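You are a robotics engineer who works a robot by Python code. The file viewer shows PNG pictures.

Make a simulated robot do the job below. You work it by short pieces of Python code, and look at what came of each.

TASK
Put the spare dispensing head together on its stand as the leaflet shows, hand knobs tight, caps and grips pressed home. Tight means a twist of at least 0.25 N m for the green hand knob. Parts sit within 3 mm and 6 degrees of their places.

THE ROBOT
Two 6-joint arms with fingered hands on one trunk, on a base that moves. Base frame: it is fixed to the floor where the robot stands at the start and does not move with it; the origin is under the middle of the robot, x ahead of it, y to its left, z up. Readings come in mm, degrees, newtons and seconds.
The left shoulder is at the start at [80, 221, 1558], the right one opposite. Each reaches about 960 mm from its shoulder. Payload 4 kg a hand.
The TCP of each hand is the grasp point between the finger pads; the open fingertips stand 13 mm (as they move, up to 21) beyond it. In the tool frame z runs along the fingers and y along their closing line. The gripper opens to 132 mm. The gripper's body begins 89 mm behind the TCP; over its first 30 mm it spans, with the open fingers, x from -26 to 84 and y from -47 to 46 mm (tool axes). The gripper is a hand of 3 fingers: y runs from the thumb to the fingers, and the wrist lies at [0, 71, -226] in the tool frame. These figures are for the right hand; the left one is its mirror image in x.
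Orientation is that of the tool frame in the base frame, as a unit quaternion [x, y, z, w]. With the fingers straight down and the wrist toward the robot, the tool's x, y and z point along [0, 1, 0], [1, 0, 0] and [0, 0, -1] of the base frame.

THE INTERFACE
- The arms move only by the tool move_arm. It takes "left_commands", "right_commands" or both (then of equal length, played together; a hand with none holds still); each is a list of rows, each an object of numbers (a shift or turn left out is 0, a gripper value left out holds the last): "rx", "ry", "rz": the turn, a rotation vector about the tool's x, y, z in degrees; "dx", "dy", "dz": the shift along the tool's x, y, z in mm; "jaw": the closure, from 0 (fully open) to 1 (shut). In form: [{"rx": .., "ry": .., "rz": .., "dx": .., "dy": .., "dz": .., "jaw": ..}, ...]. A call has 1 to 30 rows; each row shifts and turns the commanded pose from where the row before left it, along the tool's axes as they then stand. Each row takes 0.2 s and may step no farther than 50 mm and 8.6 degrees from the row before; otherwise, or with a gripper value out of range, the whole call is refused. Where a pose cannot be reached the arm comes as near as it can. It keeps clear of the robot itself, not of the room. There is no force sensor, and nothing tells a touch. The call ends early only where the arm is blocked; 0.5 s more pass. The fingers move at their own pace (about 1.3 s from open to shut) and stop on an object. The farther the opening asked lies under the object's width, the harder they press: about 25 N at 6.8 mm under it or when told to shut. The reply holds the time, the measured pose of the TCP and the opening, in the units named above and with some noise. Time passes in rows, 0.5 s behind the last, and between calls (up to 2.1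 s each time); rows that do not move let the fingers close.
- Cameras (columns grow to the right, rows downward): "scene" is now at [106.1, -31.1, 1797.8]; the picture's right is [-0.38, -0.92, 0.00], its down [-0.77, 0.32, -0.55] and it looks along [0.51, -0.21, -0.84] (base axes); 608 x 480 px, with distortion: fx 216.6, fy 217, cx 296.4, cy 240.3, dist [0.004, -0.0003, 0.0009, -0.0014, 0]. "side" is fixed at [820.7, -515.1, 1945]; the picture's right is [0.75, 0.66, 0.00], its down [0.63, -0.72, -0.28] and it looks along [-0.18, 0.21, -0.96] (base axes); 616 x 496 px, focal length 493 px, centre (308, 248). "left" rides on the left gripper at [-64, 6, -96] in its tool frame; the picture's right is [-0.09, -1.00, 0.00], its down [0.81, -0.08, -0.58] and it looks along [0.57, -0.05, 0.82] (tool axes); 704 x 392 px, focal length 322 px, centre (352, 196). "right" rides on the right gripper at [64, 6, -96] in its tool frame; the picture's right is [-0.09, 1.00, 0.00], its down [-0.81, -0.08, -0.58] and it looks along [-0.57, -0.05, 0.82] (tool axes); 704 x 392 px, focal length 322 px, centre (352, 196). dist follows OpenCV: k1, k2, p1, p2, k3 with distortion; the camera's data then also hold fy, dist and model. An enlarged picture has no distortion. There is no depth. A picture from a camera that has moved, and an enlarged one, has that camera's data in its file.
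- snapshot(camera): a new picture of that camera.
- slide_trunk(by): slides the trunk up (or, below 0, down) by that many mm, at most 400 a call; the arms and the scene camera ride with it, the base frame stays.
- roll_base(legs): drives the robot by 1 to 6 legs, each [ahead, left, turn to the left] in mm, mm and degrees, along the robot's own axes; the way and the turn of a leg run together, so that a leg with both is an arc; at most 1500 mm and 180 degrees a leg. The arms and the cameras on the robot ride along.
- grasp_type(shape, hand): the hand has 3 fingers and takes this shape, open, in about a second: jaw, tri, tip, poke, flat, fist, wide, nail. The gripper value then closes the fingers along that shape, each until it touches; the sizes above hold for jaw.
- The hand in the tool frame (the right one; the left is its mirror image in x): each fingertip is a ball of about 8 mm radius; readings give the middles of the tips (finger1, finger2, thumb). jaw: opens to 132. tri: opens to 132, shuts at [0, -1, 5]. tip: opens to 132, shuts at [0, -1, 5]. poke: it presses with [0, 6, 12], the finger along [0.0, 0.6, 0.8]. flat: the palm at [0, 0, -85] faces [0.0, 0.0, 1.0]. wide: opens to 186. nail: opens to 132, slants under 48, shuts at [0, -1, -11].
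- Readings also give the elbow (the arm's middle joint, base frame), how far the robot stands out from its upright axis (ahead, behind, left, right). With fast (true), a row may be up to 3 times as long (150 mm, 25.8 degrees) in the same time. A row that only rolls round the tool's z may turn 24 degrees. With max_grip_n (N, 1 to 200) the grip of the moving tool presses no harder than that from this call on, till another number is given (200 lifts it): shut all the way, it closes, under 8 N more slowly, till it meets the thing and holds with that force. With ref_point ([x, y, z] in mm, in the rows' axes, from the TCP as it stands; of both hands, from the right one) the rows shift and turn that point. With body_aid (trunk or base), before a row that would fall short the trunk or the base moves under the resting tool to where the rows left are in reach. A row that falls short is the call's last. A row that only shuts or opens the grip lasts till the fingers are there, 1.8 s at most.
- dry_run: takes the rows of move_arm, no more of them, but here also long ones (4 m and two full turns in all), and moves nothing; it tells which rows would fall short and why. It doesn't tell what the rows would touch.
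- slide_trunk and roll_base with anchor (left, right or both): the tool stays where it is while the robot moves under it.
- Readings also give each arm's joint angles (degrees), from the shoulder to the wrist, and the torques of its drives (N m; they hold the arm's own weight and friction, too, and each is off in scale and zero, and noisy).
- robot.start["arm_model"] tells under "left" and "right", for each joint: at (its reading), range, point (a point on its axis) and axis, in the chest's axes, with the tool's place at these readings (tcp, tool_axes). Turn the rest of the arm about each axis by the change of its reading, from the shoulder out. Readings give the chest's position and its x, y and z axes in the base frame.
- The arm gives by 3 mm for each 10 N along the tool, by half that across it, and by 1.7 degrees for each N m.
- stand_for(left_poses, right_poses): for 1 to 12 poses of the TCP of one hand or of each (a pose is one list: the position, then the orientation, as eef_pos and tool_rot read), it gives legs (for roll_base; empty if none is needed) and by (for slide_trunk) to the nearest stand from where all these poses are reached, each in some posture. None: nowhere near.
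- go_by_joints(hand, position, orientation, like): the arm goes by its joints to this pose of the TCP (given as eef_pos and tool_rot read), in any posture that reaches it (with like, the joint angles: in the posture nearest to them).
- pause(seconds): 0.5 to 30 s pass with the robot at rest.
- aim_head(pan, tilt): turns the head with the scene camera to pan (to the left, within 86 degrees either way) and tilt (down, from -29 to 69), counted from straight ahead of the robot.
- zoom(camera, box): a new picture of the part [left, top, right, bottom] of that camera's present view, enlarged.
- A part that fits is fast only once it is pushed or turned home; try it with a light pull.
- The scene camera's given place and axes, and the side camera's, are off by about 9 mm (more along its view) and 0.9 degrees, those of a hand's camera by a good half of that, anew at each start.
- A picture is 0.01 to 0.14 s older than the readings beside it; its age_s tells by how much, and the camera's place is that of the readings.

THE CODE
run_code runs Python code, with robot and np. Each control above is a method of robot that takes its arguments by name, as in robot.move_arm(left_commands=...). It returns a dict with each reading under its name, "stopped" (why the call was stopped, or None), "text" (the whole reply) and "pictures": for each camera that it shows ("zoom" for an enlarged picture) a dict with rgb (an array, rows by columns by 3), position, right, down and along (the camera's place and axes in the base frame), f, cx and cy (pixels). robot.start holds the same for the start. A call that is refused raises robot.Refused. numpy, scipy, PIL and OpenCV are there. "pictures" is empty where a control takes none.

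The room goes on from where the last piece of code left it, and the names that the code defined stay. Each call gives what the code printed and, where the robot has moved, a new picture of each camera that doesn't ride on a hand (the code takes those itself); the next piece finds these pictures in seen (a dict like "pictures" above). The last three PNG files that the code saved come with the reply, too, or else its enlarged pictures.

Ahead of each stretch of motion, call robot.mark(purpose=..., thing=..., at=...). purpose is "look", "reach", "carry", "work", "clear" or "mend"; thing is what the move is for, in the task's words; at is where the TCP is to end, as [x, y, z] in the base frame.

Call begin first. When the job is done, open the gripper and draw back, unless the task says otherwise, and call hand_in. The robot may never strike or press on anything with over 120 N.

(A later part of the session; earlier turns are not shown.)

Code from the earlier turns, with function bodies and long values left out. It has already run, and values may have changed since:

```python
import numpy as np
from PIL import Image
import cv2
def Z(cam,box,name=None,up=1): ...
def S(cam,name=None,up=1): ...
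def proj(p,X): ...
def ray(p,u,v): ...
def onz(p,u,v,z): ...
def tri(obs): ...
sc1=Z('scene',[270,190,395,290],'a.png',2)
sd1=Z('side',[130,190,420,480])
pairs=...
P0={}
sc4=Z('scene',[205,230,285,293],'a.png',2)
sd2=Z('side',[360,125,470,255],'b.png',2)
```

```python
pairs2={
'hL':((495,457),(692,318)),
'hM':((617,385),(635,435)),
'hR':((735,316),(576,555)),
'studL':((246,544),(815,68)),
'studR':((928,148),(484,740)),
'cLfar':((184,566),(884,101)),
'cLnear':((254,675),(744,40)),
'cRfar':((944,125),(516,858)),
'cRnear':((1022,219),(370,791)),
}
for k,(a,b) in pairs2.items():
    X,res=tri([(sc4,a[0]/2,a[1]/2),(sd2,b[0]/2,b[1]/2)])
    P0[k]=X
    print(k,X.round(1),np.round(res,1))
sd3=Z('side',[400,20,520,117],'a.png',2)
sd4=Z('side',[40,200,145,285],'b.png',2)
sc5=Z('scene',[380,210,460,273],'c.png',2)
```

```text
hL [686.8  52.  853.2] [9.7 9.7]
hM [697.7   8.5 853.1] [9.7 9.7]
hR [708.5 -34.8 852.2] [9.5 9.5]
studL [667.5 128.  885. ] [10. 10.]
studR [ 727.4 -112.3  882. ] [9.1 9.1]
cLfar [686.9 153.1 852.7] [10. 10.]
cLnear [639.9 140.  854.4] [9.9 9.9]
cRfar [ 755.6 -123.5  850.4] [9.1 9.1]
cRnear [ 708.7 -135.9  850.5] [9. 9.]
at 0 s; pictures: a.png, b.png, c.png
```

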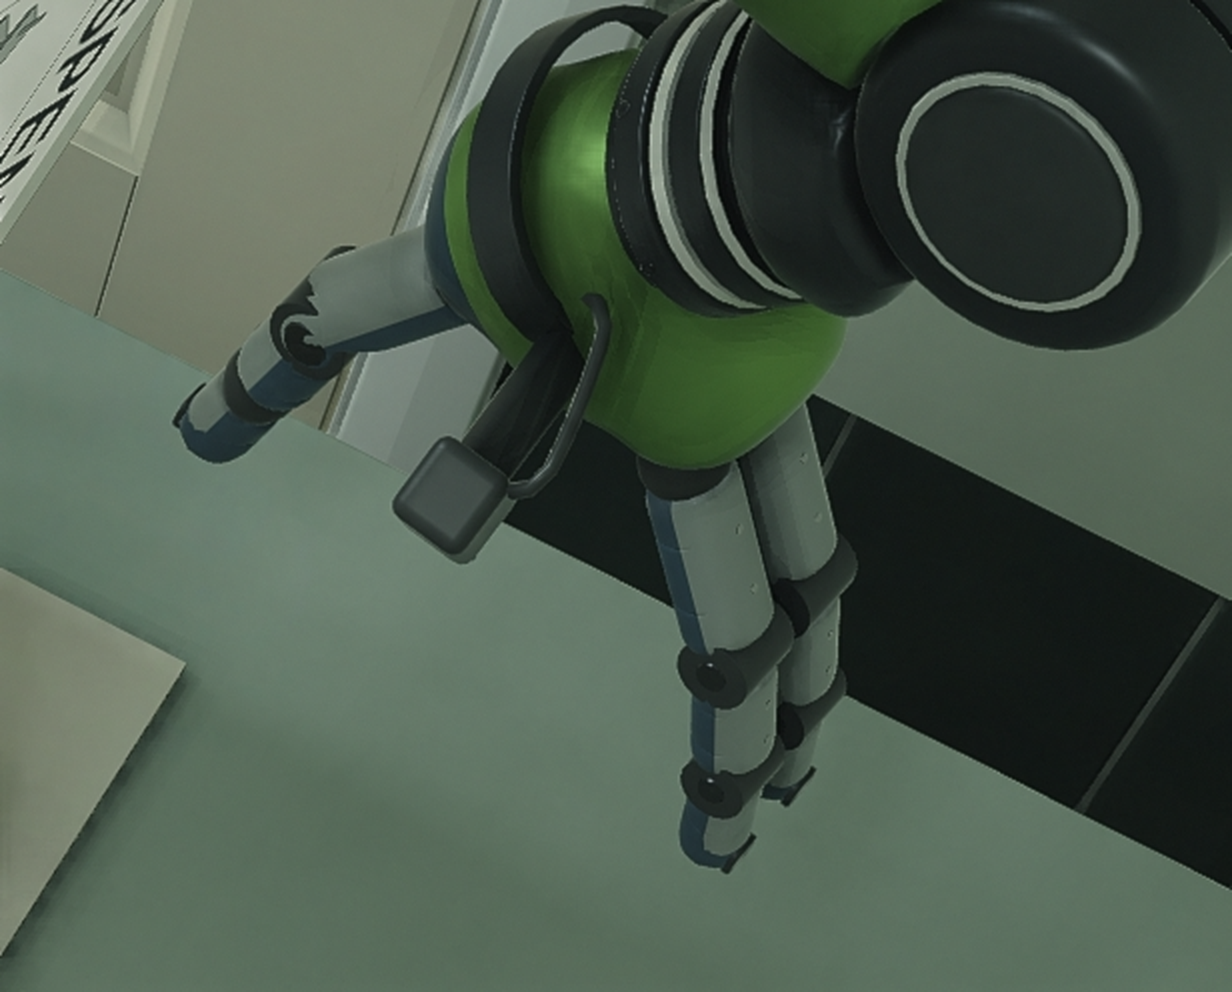

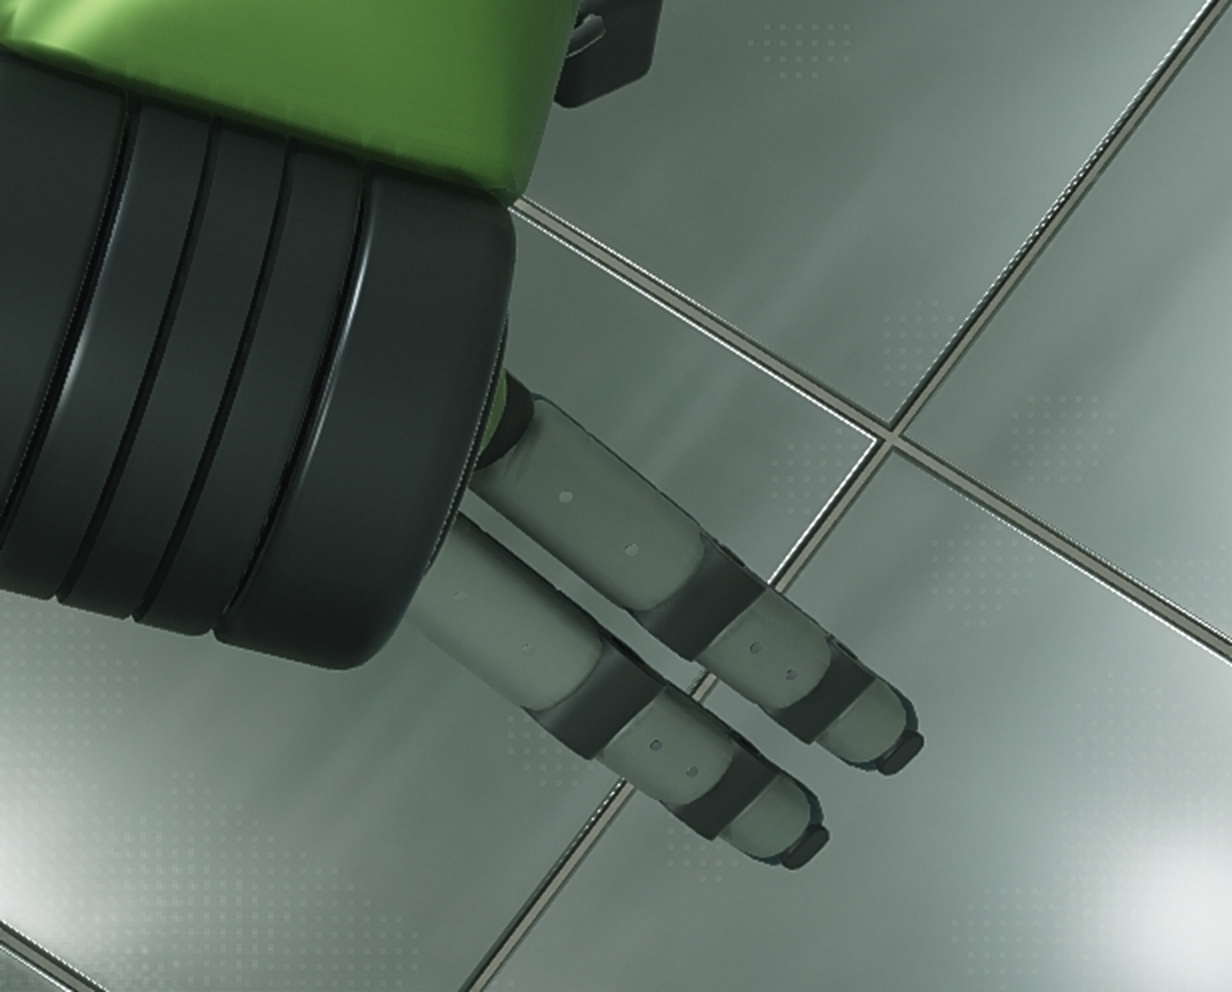

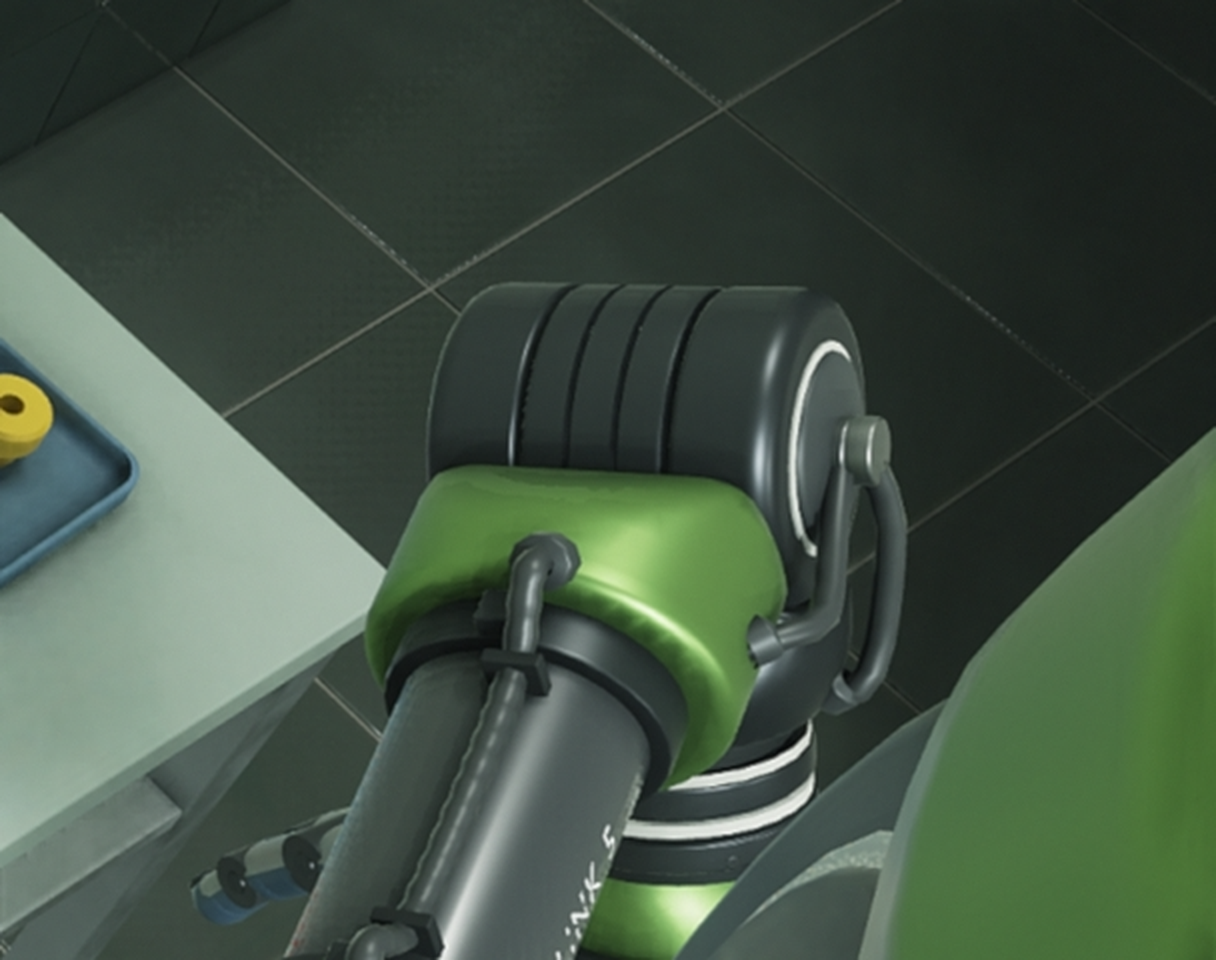

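```python
sd5=Z('side',[240,0,520,225],'a.png',2)
sc6=Z('scene',[170,215,350,357],'b.png',2)
sc7=Z('scene',[130,160,430,397],'c.png',2)
```

```text
at 0 s; pictures: a.png, b.png, c.png
```

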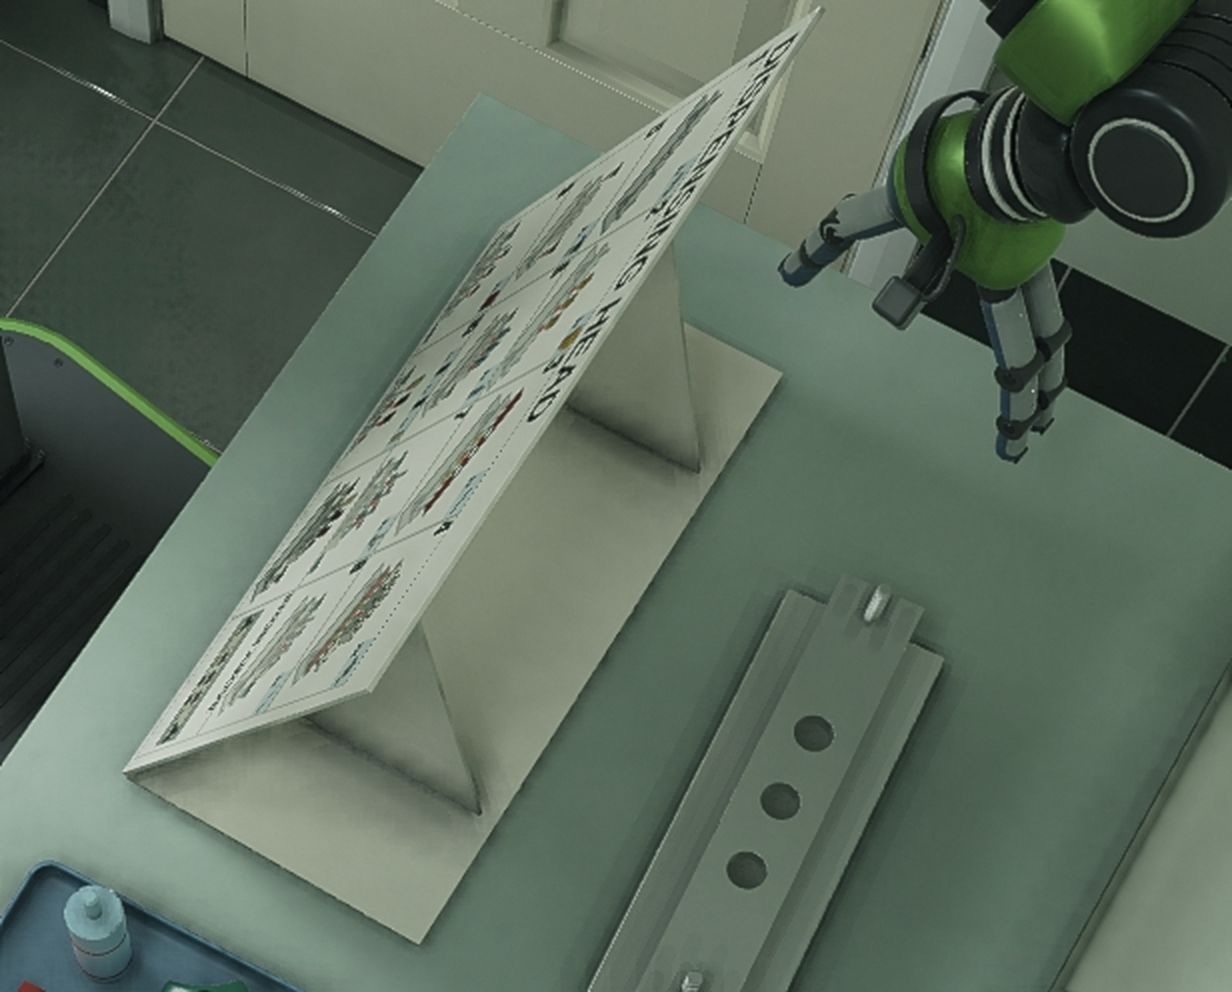

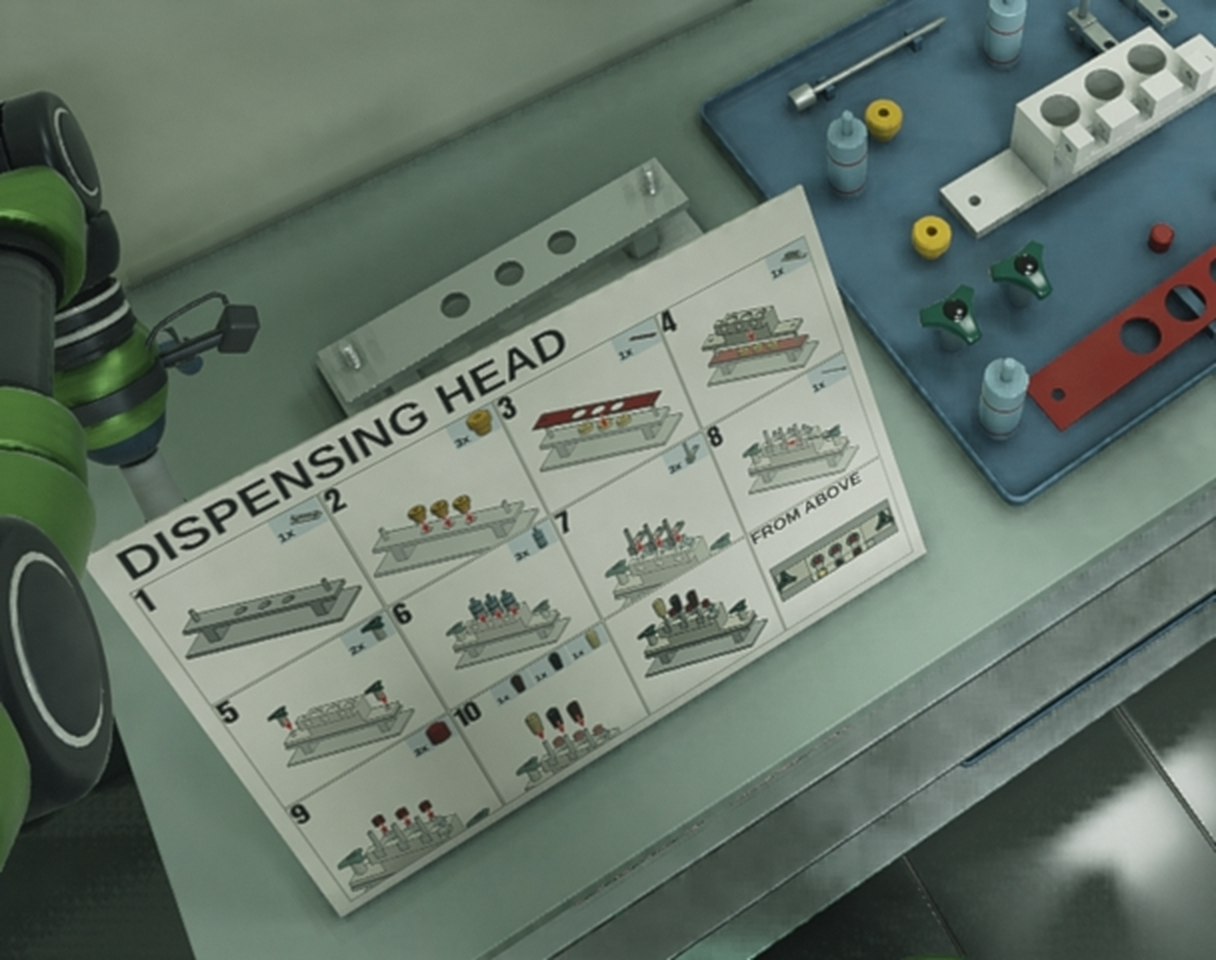

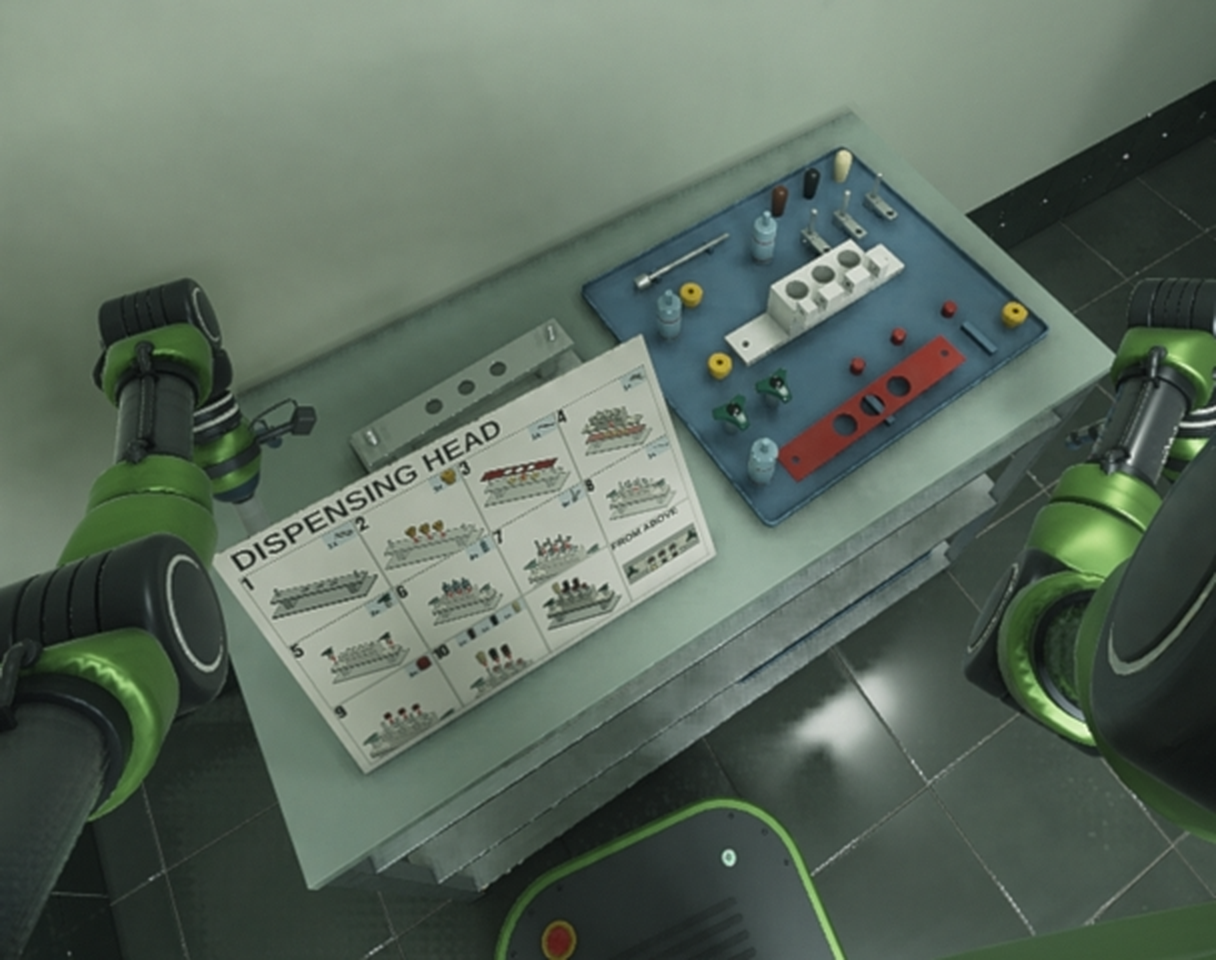

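```python
from scipy.spatial.transform import Rotation as Rot
from scipy.optimize import least_squares
def corr(p,c):
    q=dict(p); R=Rot.from_rotvec(np.radians(c[3:6])).as_matrix()
    q['position']=p['position']+c[:3]
    for k in('right','down','along'): q[k]=R@p[k]
    return q
obs=[] # name, cam, pic, u,v
for k,(a,b) in pairs.items():
    if k.startswith('tray') or k in('pin_head',): pass
    obs+= [(k,0,sc1,a[0]/2,a[1]/2),(k,1,sd1,b[0]/2,b[1]/2)]
for k,(a,b) in pairs2.items():
    obs+= [(k,0,sc4,a[0]/2,a[1]/2),(k,1,sd2,b[0]/2,b[1]/2)]
pairs3={'bTL':((88,558),(819,7)),'bTR':((802,186),(370,690)),'bBL':((341,916),(498,228)),'bBR':((925,553),(123,772))}
for k,(a,b) in pairs3.items():
    obs+= [(k,0,sc6,a[0]/2,a[1]/2),(k,1,sd5,b[0]/2,b[1]/2)]
obs+=[('tabFL',0,sc7,309/2,889/2),('tabFL',1,sd5,480/2,94/2),('tabFR',0,sc5,388/2,570/2),('tabFR',1,sd1,6/2,636/2)]
st=robot.start
def tipw(s,h,i):
    return np.array(s[h+'_eef_pos'])+Rot.from_quat(s[h+'_tool_rot']).apply(s[h+'_fingertips'][i])
known=[(tipw(st,'left',2),1,sd3,215/2,428/2),(tipw(st,'left',0),1,sd3,714/2,835/2),(tipw(st,'left',1),1,sd3,783/2,768/2),
       (tipw(st,'right',0),1,sd4,878/2,732/2),(tipw(st,'right',1),1,sd4,783/2,826/2),(tipw(st,'right',0),0,sc5,220/2,893/2),(tipw(st,'left',0),0,sc6,187/2,362/2)]
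for X,c,p,u,v in known: print(X.round(1),proj(p,X).round(1),(u,v))
names=sorted({o[0] for o in obs})
X0=np.array([tri([(o[2],o[3],o[4]) for o in obs if o[0]==n])[0] for n in names])
level=[['tray1','tray2','tray3','tray4'],['noz1','noz2','noz3'],['pis1_top','pis2_top','pis3_top'],['cap1','cap2','cap3'],['lev1_top','lev2_top','lev3_top'],['hL','hM','hR','cLfar','cLnear','cRfar','cRnear'],['studL','studR'],['bTL','bTR'],['bBL','bBR'],['tabFL','tabFR'],['body_b1','body_b2','body_b3']]
def f(x):
    C=[x[:6],x[6:12]]; X=dict(zip(names,x[12:].reshape(-1,3))); r=[]
    for n,c,p,u,v in obs:
        q=corr(p,C[c]); r+=list((proj(q,X[n])-[u,v])/q['f']*1100/1.0)
    for Xk,c,p,u,v in known:
        q=corr(p,C[c]); r+=list((proj(q,Xk)-[u,v])/q['f']*1100/2.0)
    for g in level:
        z=np.array([X[n][2] for n in g]); r+=list((z-z.mean())/1.0)
    for c in C: r+=list(c[:3]/7)+list(c[3:]/0.6)
    return np.array(r)
sol=least_squares(f,np.r_[np.zeros(12),X0.ravel()],loss='soft_l1')
Csc,Csd=sol.x[:6],sol.x[6:12]
print(Csc.round(2),Csd.round(2),np.sqrt(np.mean(sol.fun**2)))
P=dict(zip(names,sol.x[12:].reshape(-1,3)))
for n in names: print(n,P[n].round(1))
```

```text
[523.6 220.9 937.1] [ 92.6 219.6] (107.5, 214.0)
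[671.6 208.3 936.8] [333.4 421.9] (357.0, 417.5)
[671.9 231.5 936.5] [363.8 389.1] (391.5, 384.0)
[ 341.5 -590.8  935.9] [432.2 363.4] (439.0, 366.0)
[ 341.2 -614.1  936.7] [382.8 409.4] (391.5, 413.0)
[ 341.5 -590.8  935.9] [ 98.4 420.8] (110.0, 446.5)
[671.6 208.3 936.8] [ 91.2 170.1] (93.5, 181.0)
[ 3.25  6.6   0.97 -0.38 -0.74 -0.1 ] [ -4.15  -4.09 -13.53   0.16   0.22   0.08] 0.44624132845089626
bBL [336.7 209.  826.6]
bBR [ 406.6 -202.7  826.4]
bTL [ 484.1  230.8 1086.5]
bTR [ 556.  -178.7 1085.2]
black [ 855.7 -554.3  872.4]
body_b1 [ 662.7 -427.6  896. ]
body_b2 [ 672.2 -470.1  896. ]
body_b3 [ 681.4 -513.2  896. ]
body_h1 [ 645.9 -351.5  837.2]
brown [ 842.5 -496.   872.3]
cLfar [685.8 141.2 875.4]
cLnear [640.3 128.9 875.6]
cRfar [ 753.7 -129.8  875.5]
cRnear [ 708.  -141.9  875.3]
cap1 [ 562.3 -470.5  840.3]
cap2 [ 581.7 -542.7  840.2]
cap3 [ 593.5 -627.7  840.2]
cream [ 868.5 -612.2  872.9]
gask_b1 [ 492.8 -413.9  836.9]
gask_b2 [ 502.1 -457.2  840.4]
gask_b3 [ 511.3 -499.6  844.6]
gask_h1 [ 475.6 -338.8  830.5]
gask_h2 [ 528.6 -575.1  850.7]
hL [686.3  42.4 875.5]
hM [ 6.971e+02 -2.000e-01  8.756e+02]
hR [707.8 -42.8 875.5]
knob1 [ 545.1 -286.6  878.4]
knob2 [ 559.4 -349.8  876.9]
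lev1_top [ 774.9 -511.3  893.3]
lev2_hole [ 751.2 -577.1  845. ]
lev2_top [ 787.3 -569.   893.7]
lev3_hole [ 764.6 -635.5  845.1]
lev3_top [ 799.5 -626.6  893.5]
noz1 [ 624.8 -304.5  852.9]
noz2 [ 740.8 -314.8  852.9]
noz3 [ 548.4 -695.3  852.9]
pin_head [ 790.8 -263.7  838.1]
pin_tip [ 822.8 -407.   836.6]
pis1_top [ 475.1 -289.4  918. ]
pis2_top [ 703.7 -268.   918.1]
pis3_top [ 774.8 -437.9  917.5]
studL [667.2 117.2 905.5]
studR [ 726.3 -118.7  905.3]
tabFL [261.1 278.4 823.3]
tabFR [ 450.  -796.5  824.5]
tray1 [ 414.2 -272.7  833.5]
tray2 [ 813.5 -183.8  832.8]
tray3 [ 915.2 -644.   833.3]
tray4 [ 515.7 -733.3  833. ]
at 0 s; pictures: none, as the robot has not moved
```

```python
for p,u,v in [(sd1,848,990),(sd1,1231,255),(sd2,977,990),(sd2,1231,535)]:
    print(onz(corr(p,Csd),u/2,v/2,824).round(0))
TL,TR,BL=P['bTL'],P['bTR'],P['bBL']
def rect(x0,x1,y0,y1,s=6,n=4):
    ex=(TR-TL);W=np.linalg.norm(ex);ex/=W; ey=BL-TL;H=np.linalg.norm(ey);ey/=H
    gx,gy=np.meshgrid(np.arange(x0*W,x1*W,1/s),np.arange(y0*H,y1*H,1/s))
    X=TL+gx[...,None]*ex+gy[...,None]*ey
    base=corr(robot.start['pictures']['scene'],Csc)
    uv=proj(base,X); lo=uv.reshape(-1,2).min(0)-3; hi=uv.reshape(-1,2).max(0)+3
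    acc=0
    for i in range(n):
        p=corr(Z('scene',[lo[0],lo[1],hi[0],hi[1]]),Csc)
        uv=proj(p,X).astype(np.float32)
        acc=acc+cv2.remap(p['rgb'],uv[...,0]-.5,uv[...,1]-.5,cv2.INTER_CUBIC).astype(float)
    acc/=n
    acc=np.clip((acc-20)*255/(np.percentile(acc,95,axis=(0,1))-20),0,255)
    return acc.astype(np.uint8)
Image.fromarray(rect(.5,1,.38,1)).save('a.png')
Image.fromarray(rect(0,.52,.38,1)).save('b.png')
Image.fromarray(rect(.25,1,.08,.42,s=5)).save('c.png')
```

```text
[ 983. -602.  824.]
[883. -82. 824.]
[882. -51. 824.]
[854. 123. 824.]
at 0 s; pictures: a.png, b.png, c.png
```

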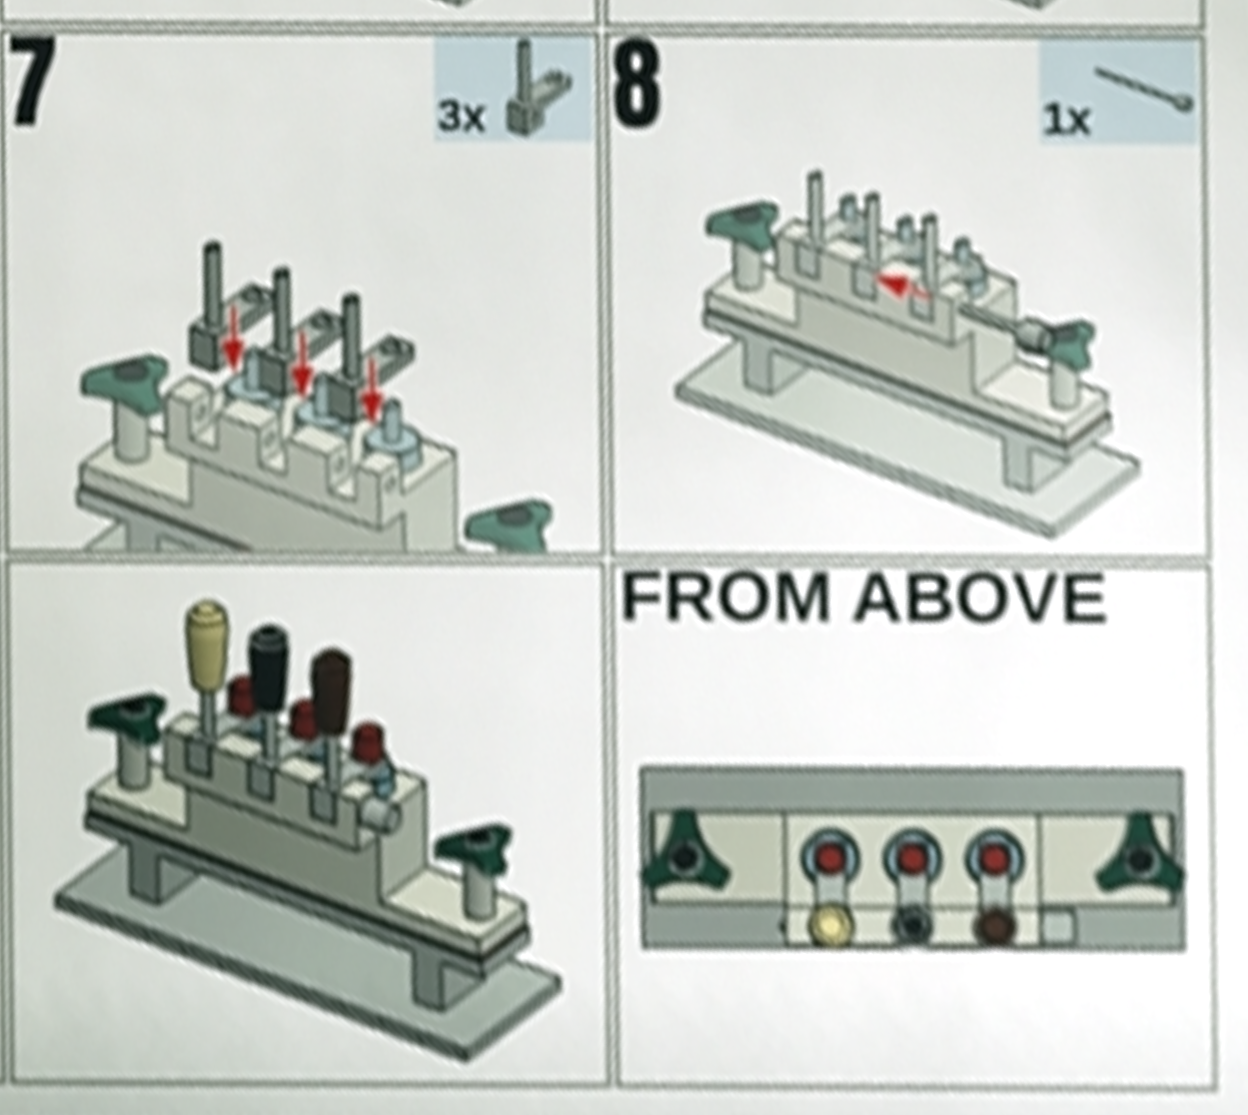

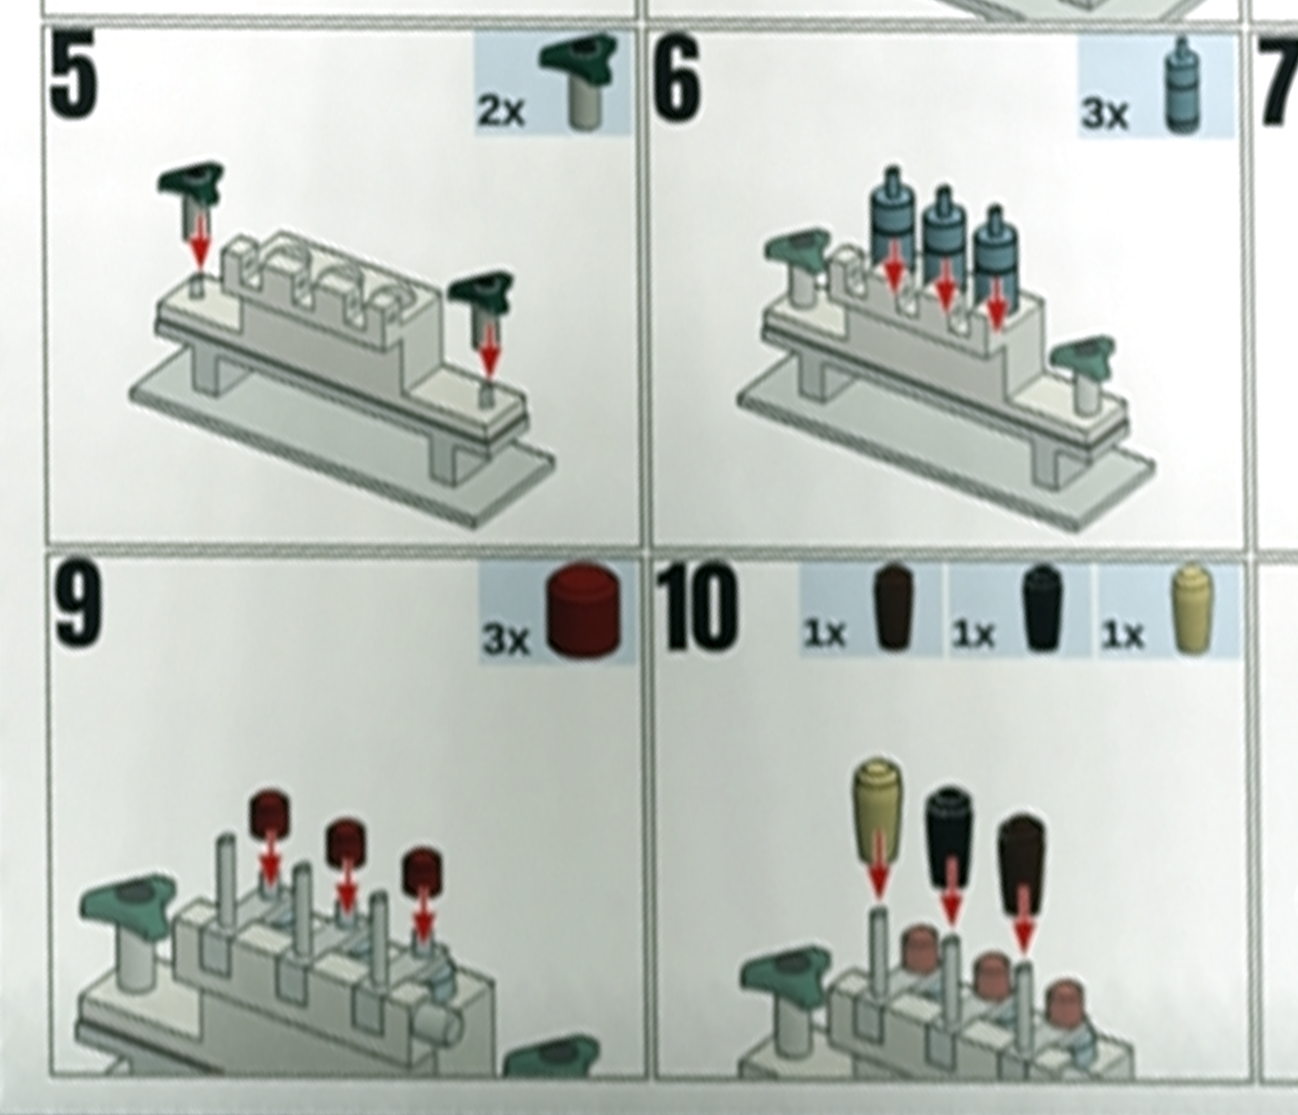

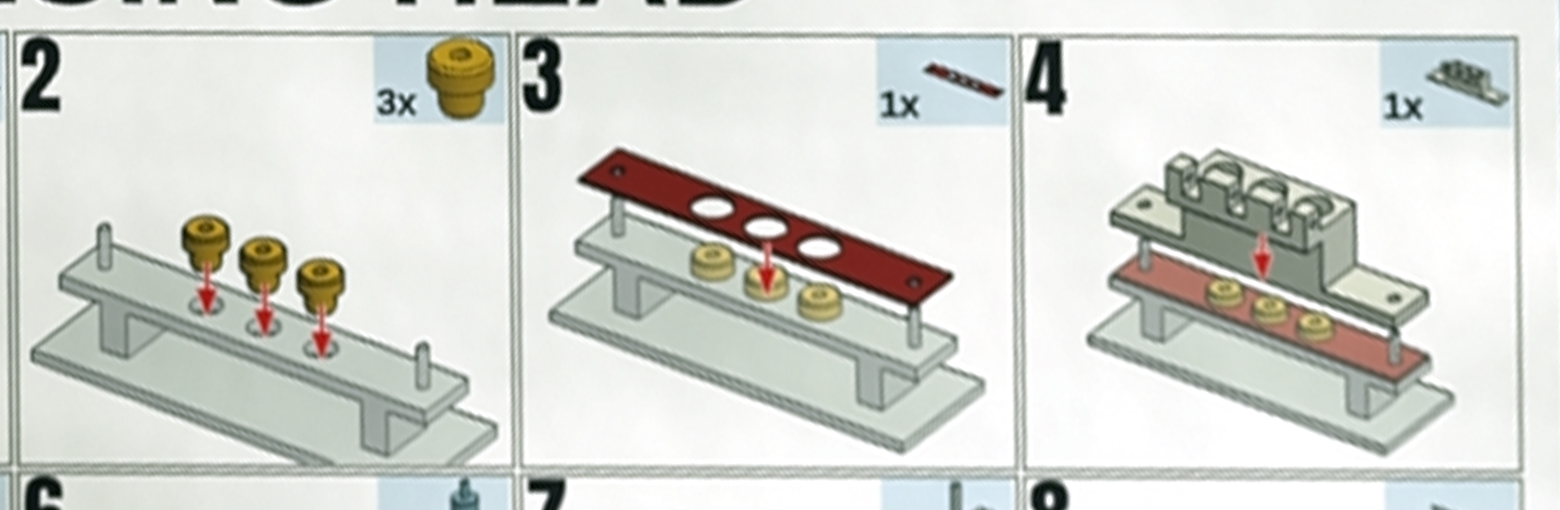

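```python
sc8=Z('scene',[215,290,395,432],'a.png',2)
sd6=Z('side',[90,0,350,210],'b.png',2)
AM=robot.start['arm_model']
JI=[0,1,3,4,5,6]
def fk(h,q,full=False):
    m=AM[h]; R=np.eye(3); t=np.zeros(3); pts=[]; axs=[]
    for k,i in enumerate(JI):
        a=np.array(m['axis'][i]);a=a/np.linalg.norm(a); p=np.array(m['point'][i])
        pts.append(R@p+t); axs.append(R@a)
        Ri=Rot.from_rotvec(a*np.radians(q[k]-m['at'][i])).as_matrix()
        t=t+R@(p-Ri@p); R=R@Ri
    pos=R@np.array(m['tcp'])+t; Rt=R@np.array(m['tool_axes']).T
    return (pos,Rt,np.array(pts),np.array(axs)) if full else (pos,Rt)
print(fk('right',[AM['right']['at'][i] for i in JI],True))
print(fk('right',[0,0,0,0,0,0],True))
```

```text
(array([ 261.6, -601.7, -614.2]), array([[ 0.0e+00,  1.0e+00,  4.1e-03],
       [ 1.0e+00,  0.0e+00, -8.0e-04],
       [-8.0e-04,  4.1e-03, -1.0e+00]]), array([[ 7.580e+01, -2.194e+02,  1.041e+02],
       [ 7.600e+01, -2.194e+02,  5.000e-01],
       [ 1.413e+02, -3.163e+02, -3.578e+02],
       [ 2.025e+02, -4.080e+02, -3.934e+02],
       [ 3.314e+02, -6.015e+02, -3.883e+02],
       [ 2.866e+02, -6.016e+02, -4.421e+02]]), array([[ 2.49999118e-03, -8.99996823e-04, -9.99996470e-01],
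       [-8.32187663e-01, -5.54491780e-01, -1.59997628e-03],
       [-8.32187663e-01, -5.54491780e-01, -1.59997628e-03],
       [ 5.54312059e-01, -8.32018101e-01,  2.20004786e-02],
       [-6.88672581e-01, -4.43682335e-01,  5.73477167e-01],
       [-6.39662856e-01, -5.99965161e-04, -7.68655365e-01]]))
(array([ 169.1756591 , -220.25639561, -934.49814247]), array([[-2.89455387e-05,  7.64401513e-01,  6.44753754e-01],
       [ 9.99999945e-01,  5.77197954e-04, -6.43303715e-04],
       [-8.65993114e-04,  6.44753290e-01, -7.64401487e-01]]), array([[ 7.58000000e+01, -2.19400000e+02,  1.04100000e+02],
       [ 7.59486919e+01, -2.19490630e+02,  4.99953297e-01],
       [ 1.14903360e+02, -2.19785631e+02, -3.74353400e+02],
       [ 7.71568700e+01, -2.19853231e+02, -4.83883706e+02],
       [ 7.77109080e+01, -2.20063576e+02, -7.16441482e+02],
       [ 7.79305867e+01, -2.20168510e+02, -7.86451700e+02]]), array([[ 2.49999118e-03, -8.99996823e-04, -9.99996470e-01],
       [-7.67065538e-05, -9.99999609e-01,  8.81258156e-04],
       [-7.67065538e-05, -9.99999609e-01,  8.81258156e-04],
       [ 2.47035701e-03, -9.01785096e-04, -9.99996542e-01],
       [ 8.57336196e-07, -9.99999619e-01,  8.72800412e-04],
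       [ 2.53418404e-03, -8.50957582e-04, -9.99996427e-01]]))
at 0 s; pictures: a.png, b.png
```

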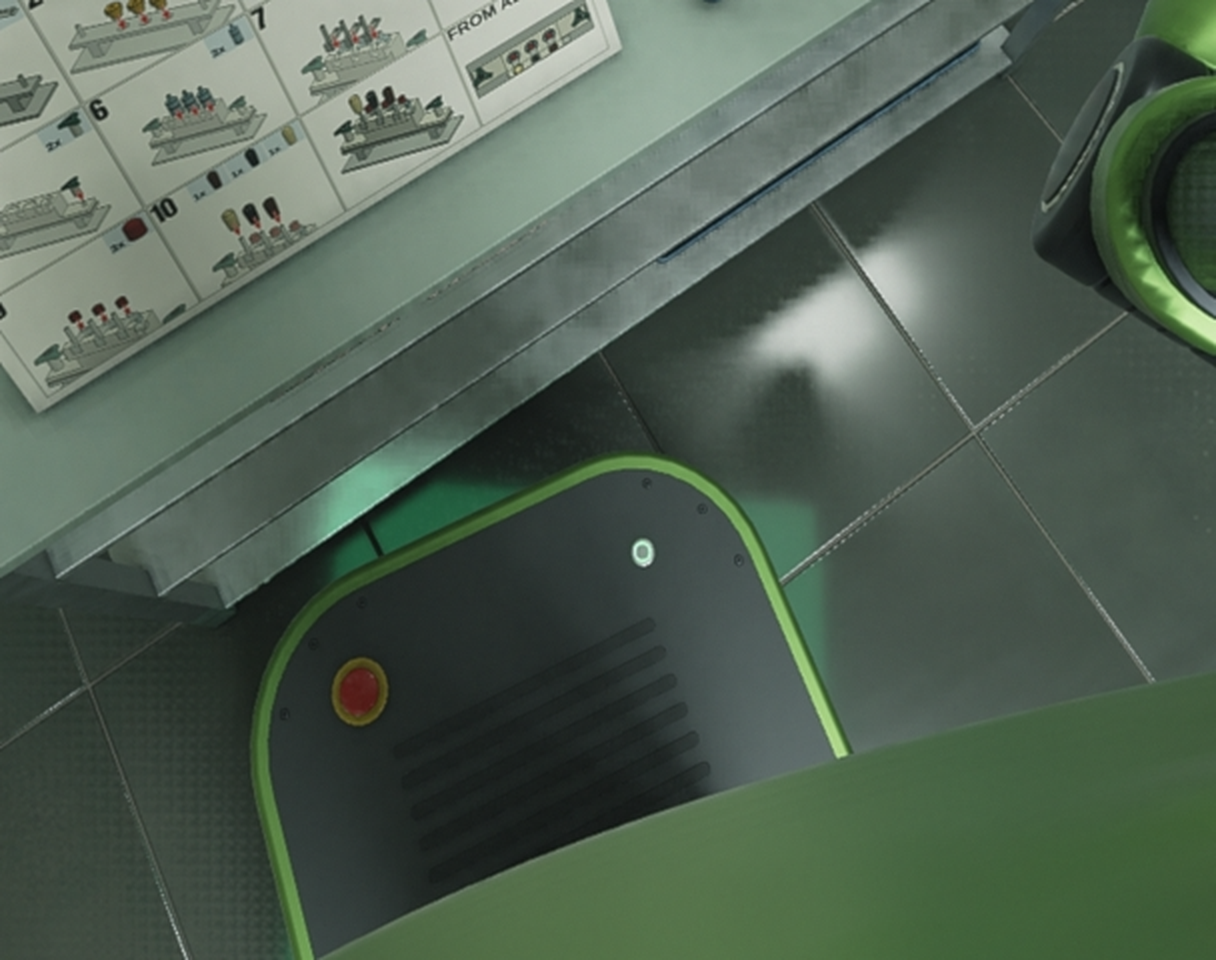

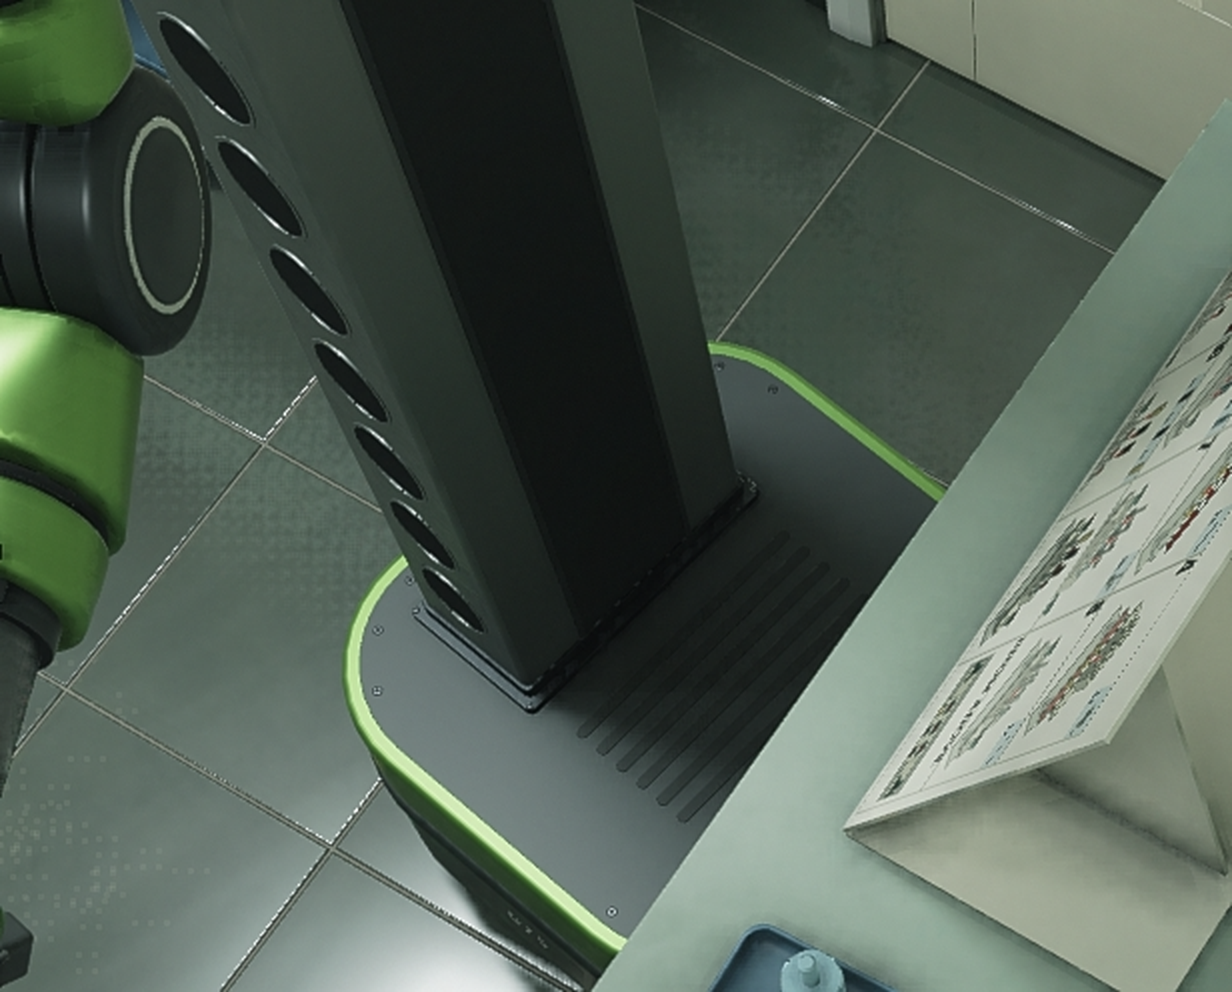

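```python
r0=S('right','a.png',2)
X,res=tri([(corr(sc8,Csc),652/2,622/2),(corr(sd6,Csd),683/2,819/2)]);print(X,res)
zb=X[2]
for u,v in [(400,552),(500,503),(600,460),(660,457),(720,485),(755,530),(850,753),(300,600),(255,700),(298,955)]:
    print(onz(corr(sc8,Csc),u/2,v/2,zb).round(0))
th=np.radians(9.98); nU=np.array([np.cos(th),np.sin(th),0]); nV=np.array([-np.sin(th),np.cos(th),0])
for u,v in [(57,577),(160,595),(225,608),(1010,60),(235,615),(215,625)]:
    for z in (0,100,200,300,400,500,600,700):
        X=onz(corr(sc8,Csc),u/2,v/2,z); print((z,round(X@nU),round(X@nV)),end=' ')
    print()
print(P['tabFL']@nU,P['tabFL']@nV,P['tabFR']@nU,P['tabFR']@nV)
```

```text
[  97.55290116 -118.75896375  262.63481808] [np.float64(1.351688538796364), np.float64(1.35168853879625)]
[232.  67. 263.]
[233. -30. 263.]
[ 230. -128.  263.]
[ 211. -181.  263.]
[ 169. -222.  263.]
[ 124. -235.  263.]
[ -51. -235.  263.]
[231. 161. 263.]
[176. 218. 263.]
[  3. 233. 263.]
(0, 436, 351) (100, 417, 329) (200, 399, 307) (300, 380, 285) (400, 362, 263) (500, 343, 241) (600, 325, 219) (700, 307, 197) 
(0, 363, 267) (100, 349, 249) (200, 335, 232) (300, 320, 215) (400, 306, 198) (500, 291, 181) (600, 277, 163) (700, 262, 146) 
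(0, 317, 215) (100, 305, 200) (200, 293, 186) (300, 281, 172) (400, 269, 157) (500, 258, 143) (600, 246, 129) (700, 234, 114) 
(0, 314, -867) (100, 302, -821) (200, 291, -775) (300, 279, -730) (400, 267, -684) (500, 255, -638) (600, 244, -592) (700, 232, -546) 
(0, 306, 209) (100, 295, 195) (200, 283, 181) (300, 272, 167) (400, 261, 153) (500, 250, 139) (600, 238, 125) (700, 227, 111) 
(0, 309, 230) (100, 298, 215) (200, 286, 199) (300, 275, 184) (400, 263, 169) (500, 252, 154) (600, 240, 139) (700, 229, 124) 
305.44879940165663 228.9489892227687 305.18125556585875 -862.3902628052986
at 0 s; pictures: a.png
```

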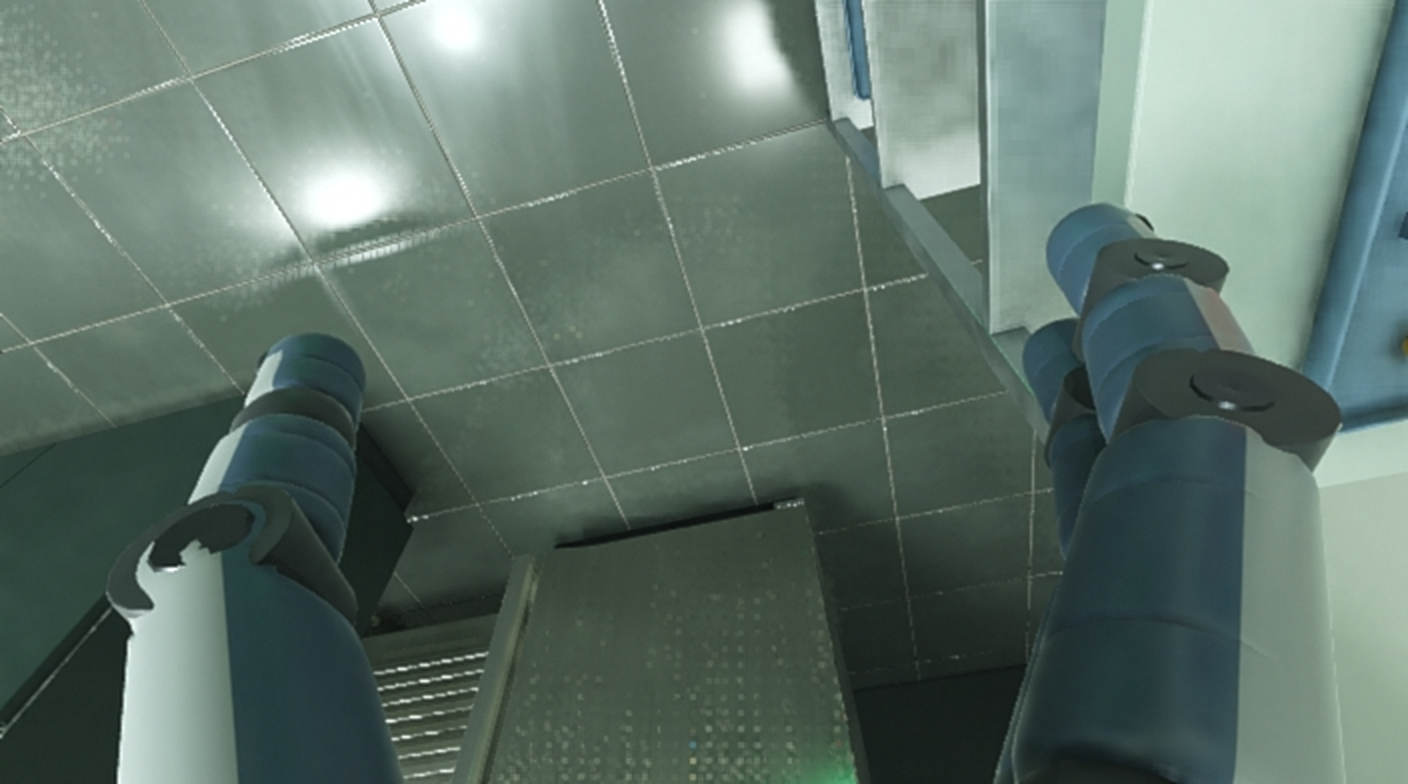

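```python
def Rz(a): return Rot.from_euler('z',a,degrees=True).as_matrix()
def Rx(a): return Rot.from_euler('x',a,degrees=True).as_matrix()
def Ry(a): return Rot.from_euler('y',a,degrees=True).as_matrix()
R0=np.array([[0,1,0],[1,0,0],[0,0,-1.]])
def Rdown(psi): return Rz(psi)@R0
def UV(u,v,z): return u*nU+v*nV+np.array([0,0,z])
def toUV(X): X=np.asarray(X); return np.array([X@nU,X@nV,X[2]])
# ideal analytic IK, right arm (mirror for left). chest: (pos, heading)
L1=np.hypot(39,375);L2=np.hypot(37.2,342.1);A1=np.degrees(np.arctan2(39,375));A2=np.degrees(np.arctan2(-37.2,342.1))
WT=np.array([0,71.3,-225.3]); a7T=np.array([0,-.6431,.7658])
def ik(h,pos,R,cp,hd,branch=-1):
    Rc=Rz(hd); w=Rc.T@(pos+R@WT-cp); Rl=Rc.T@R
    sh=np.array([76,-220. if h=='right' else 222.,0]); d=w-sh
    yaw=np.degrees(np.arctan2(d[1],d[0])); r=np.hypot(d[0],d[1]); D=np.linalg.norm(d)
    if D>L1+L2-0.5: return None
    base=np.degrees(np.arctan2(r,-d[2]))
    al=np.degrees(np.arccos((L1**2+D**2-L2**2)/(2*L1*D))); be=np.degrees(np.arccos((L2**2+D**2-L1**2)/(2*L2*D)))
    q2=base-al-A1; q4=base+be-A2-q2
    Rf=Rz(yaw)@Ry(-(q2+q4))
    a=Rf.T@Rl@a7T  # last axis in the forearm frame; zero -> -z
    q6=branch*np.degrees(np.arccos(-a[2])); roll=np.degrees(np.arctan2(a[1]*branch,a[0]*branch))
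    Rw=Rf@Rz(roll)@Ry(-q6); xl=Rw.T@Rl[:,0]
    q7=np.degrees(np.arctan2(-xl[0],xl[1]))
    el=sh+Rz(yaw)@np.array([L1*np.sin(np.radians(q2+A1)),0,-L1*np.cos(np.radians(q2+A1))])
    s=-1 if h=='right' else 1
    q=np.array([s*yaw,q2,q4,s*roll,q6,s*q7])
    return dict(q=q,D=D,el=Rc@el+cp,w=Rc@w+cp,sh=Rc@sh+cp,fdir=Rc@Rf@np.array([0,0,-1.]))
for h in('left','right'):
    print(ik(h,np.array(st[h+'_eef_pos']),Rot.from_quat(st[h+'_tool_rot']).as_matrix(),np.array(st['chest position']),0),st[h+'_joint angles'])
gs,gt=np.meshgrid(np.linspace(0,1,43),np.linspace(0,1,16))
BOARD=(TL+gs[...,None]*(TR-TL)+gt[...,None]*(BL-TL)).reshape(-1,3)
def segd(Pts,a,b):
    d=b-a;t=np.clip((Pts-a)@d/(d@d),0,1);return np.linalg.norm(Pts-a-t[:,None]*d,axis=1).min()
def clear(h,pos,R,s):
    sx=1 if h=='right' else -1
    T=lambda p:pos+R@np.array(p,float)
    caps=[(s['sh'],s['el'],65),(s['el'],s['w']-s['fdir']*232,68),(s['w']-s['fdir']*232,s['w'],55),(s['w'],s['w']+1e-3,72),(s['w'],T([0,0,-125]),52),(T([0,0,-110]),T([sx*68,6,-100]),25),(T([0,30,-90]),T([0,45,0]),25),(T([0,-30,-90]),T([0,-45,0]),15)]
    b=min(segd(BOARD,a,c)-r for a,c,r in caps)
    wl=min(864-max(a@nU,c@nU)-r for a,c,r in caps)
    return b,wl
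def margin(q):
    lo=np.array([-107,-66,2,-164,-115,-172]);hi=np.array([107,124,147,164,115,172])
    return np.minimum(q-lo,hi-q).min()
for n in ['hM','studL','studR','noz1','noz2','noz3','gask_b2','body_b2','knob1','knob2','pis1_top','pis2_top','pis3_top','lev1_top','lev3_top','pin_head','pin_tip','cap1','cap3','brown','cream','bTL','bTR']: print(n,toUV(P[n]).round(0))
```

```text
{'q': array([-3.88709435e-02,  4.00086689e+01,  3.40113693e+01,  2.73723376e-02,
       -1.14043091e+02,  4.09189496e-02]), 'D': np.float64(708.0753702820061), 'el': array([ 351.06069202,  220.31617321, 1296.54304399]), 'w': array([ 669.7,  220.1, 1166.6]), 'sh': array([  80.1,  220.5, 1558.7]), 'fdir': array([ 9.61357815e-01, -6.52210187e-04, -2.75301155e-01])} [0.0, 38.9, 0.0, 36.9, 0.0, -115.6, 0.0]
{'q': array([  55.8679028 ,   12.25257583,   78.34692359,  -34.93827797,
       -111.64397479,  -62.93410248]), 'D': np.float64(604.3668505138248), 'el': array([ 146.13884834, -318.92136845, 1200.51855509]), 'w': array([ 338.3, -602.4, 1166.9]), 'sh': array([  80.1, -221.5, 1558.7]), 'fdir': array([ 0.56107207, -0.82770082,  0.01046305])} [56.3, 12.1, 0.0, 79.0, -35.1, -111.8, -63.6]
hM [ 687. -121.  876.]
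studL [677.  -0. 905.]
studR [ 695. -243.  905.]
noz1 [ 563. -408.  853.]
noz2 [ 675. -438.  853.]
noz3 [ 420. -780.  853.]
gask_b2 [ 415. -537.  840.]
body_b2 [ 581. -580.  896.]
knob1 [ 487. -377.  878.]
knob2 [ 490. -441.  877.]
pis1_top [ 418. -367.  918.]
pis2_top [ 647. -386.  918.]
pis3_top [ 687. -566.  918.]
lev1_top [ 675. -638.  893.]
lev3_top [ 679. -756.  894.]
pin_head [ 733. -397.  838.]
pin_tip [ 740. -543.  837.]
cap1 [ 472. -561.  840.]
cap3 [ 476. -721.  840.]
brown [ 744. -634.  872.]
cream [ 749. -753.  873.]
bTL [ 517.  143. 1086.]
bTR [ 517. -272. 1085.]
at 0 s; pictures: none, as the robot has not moved
```

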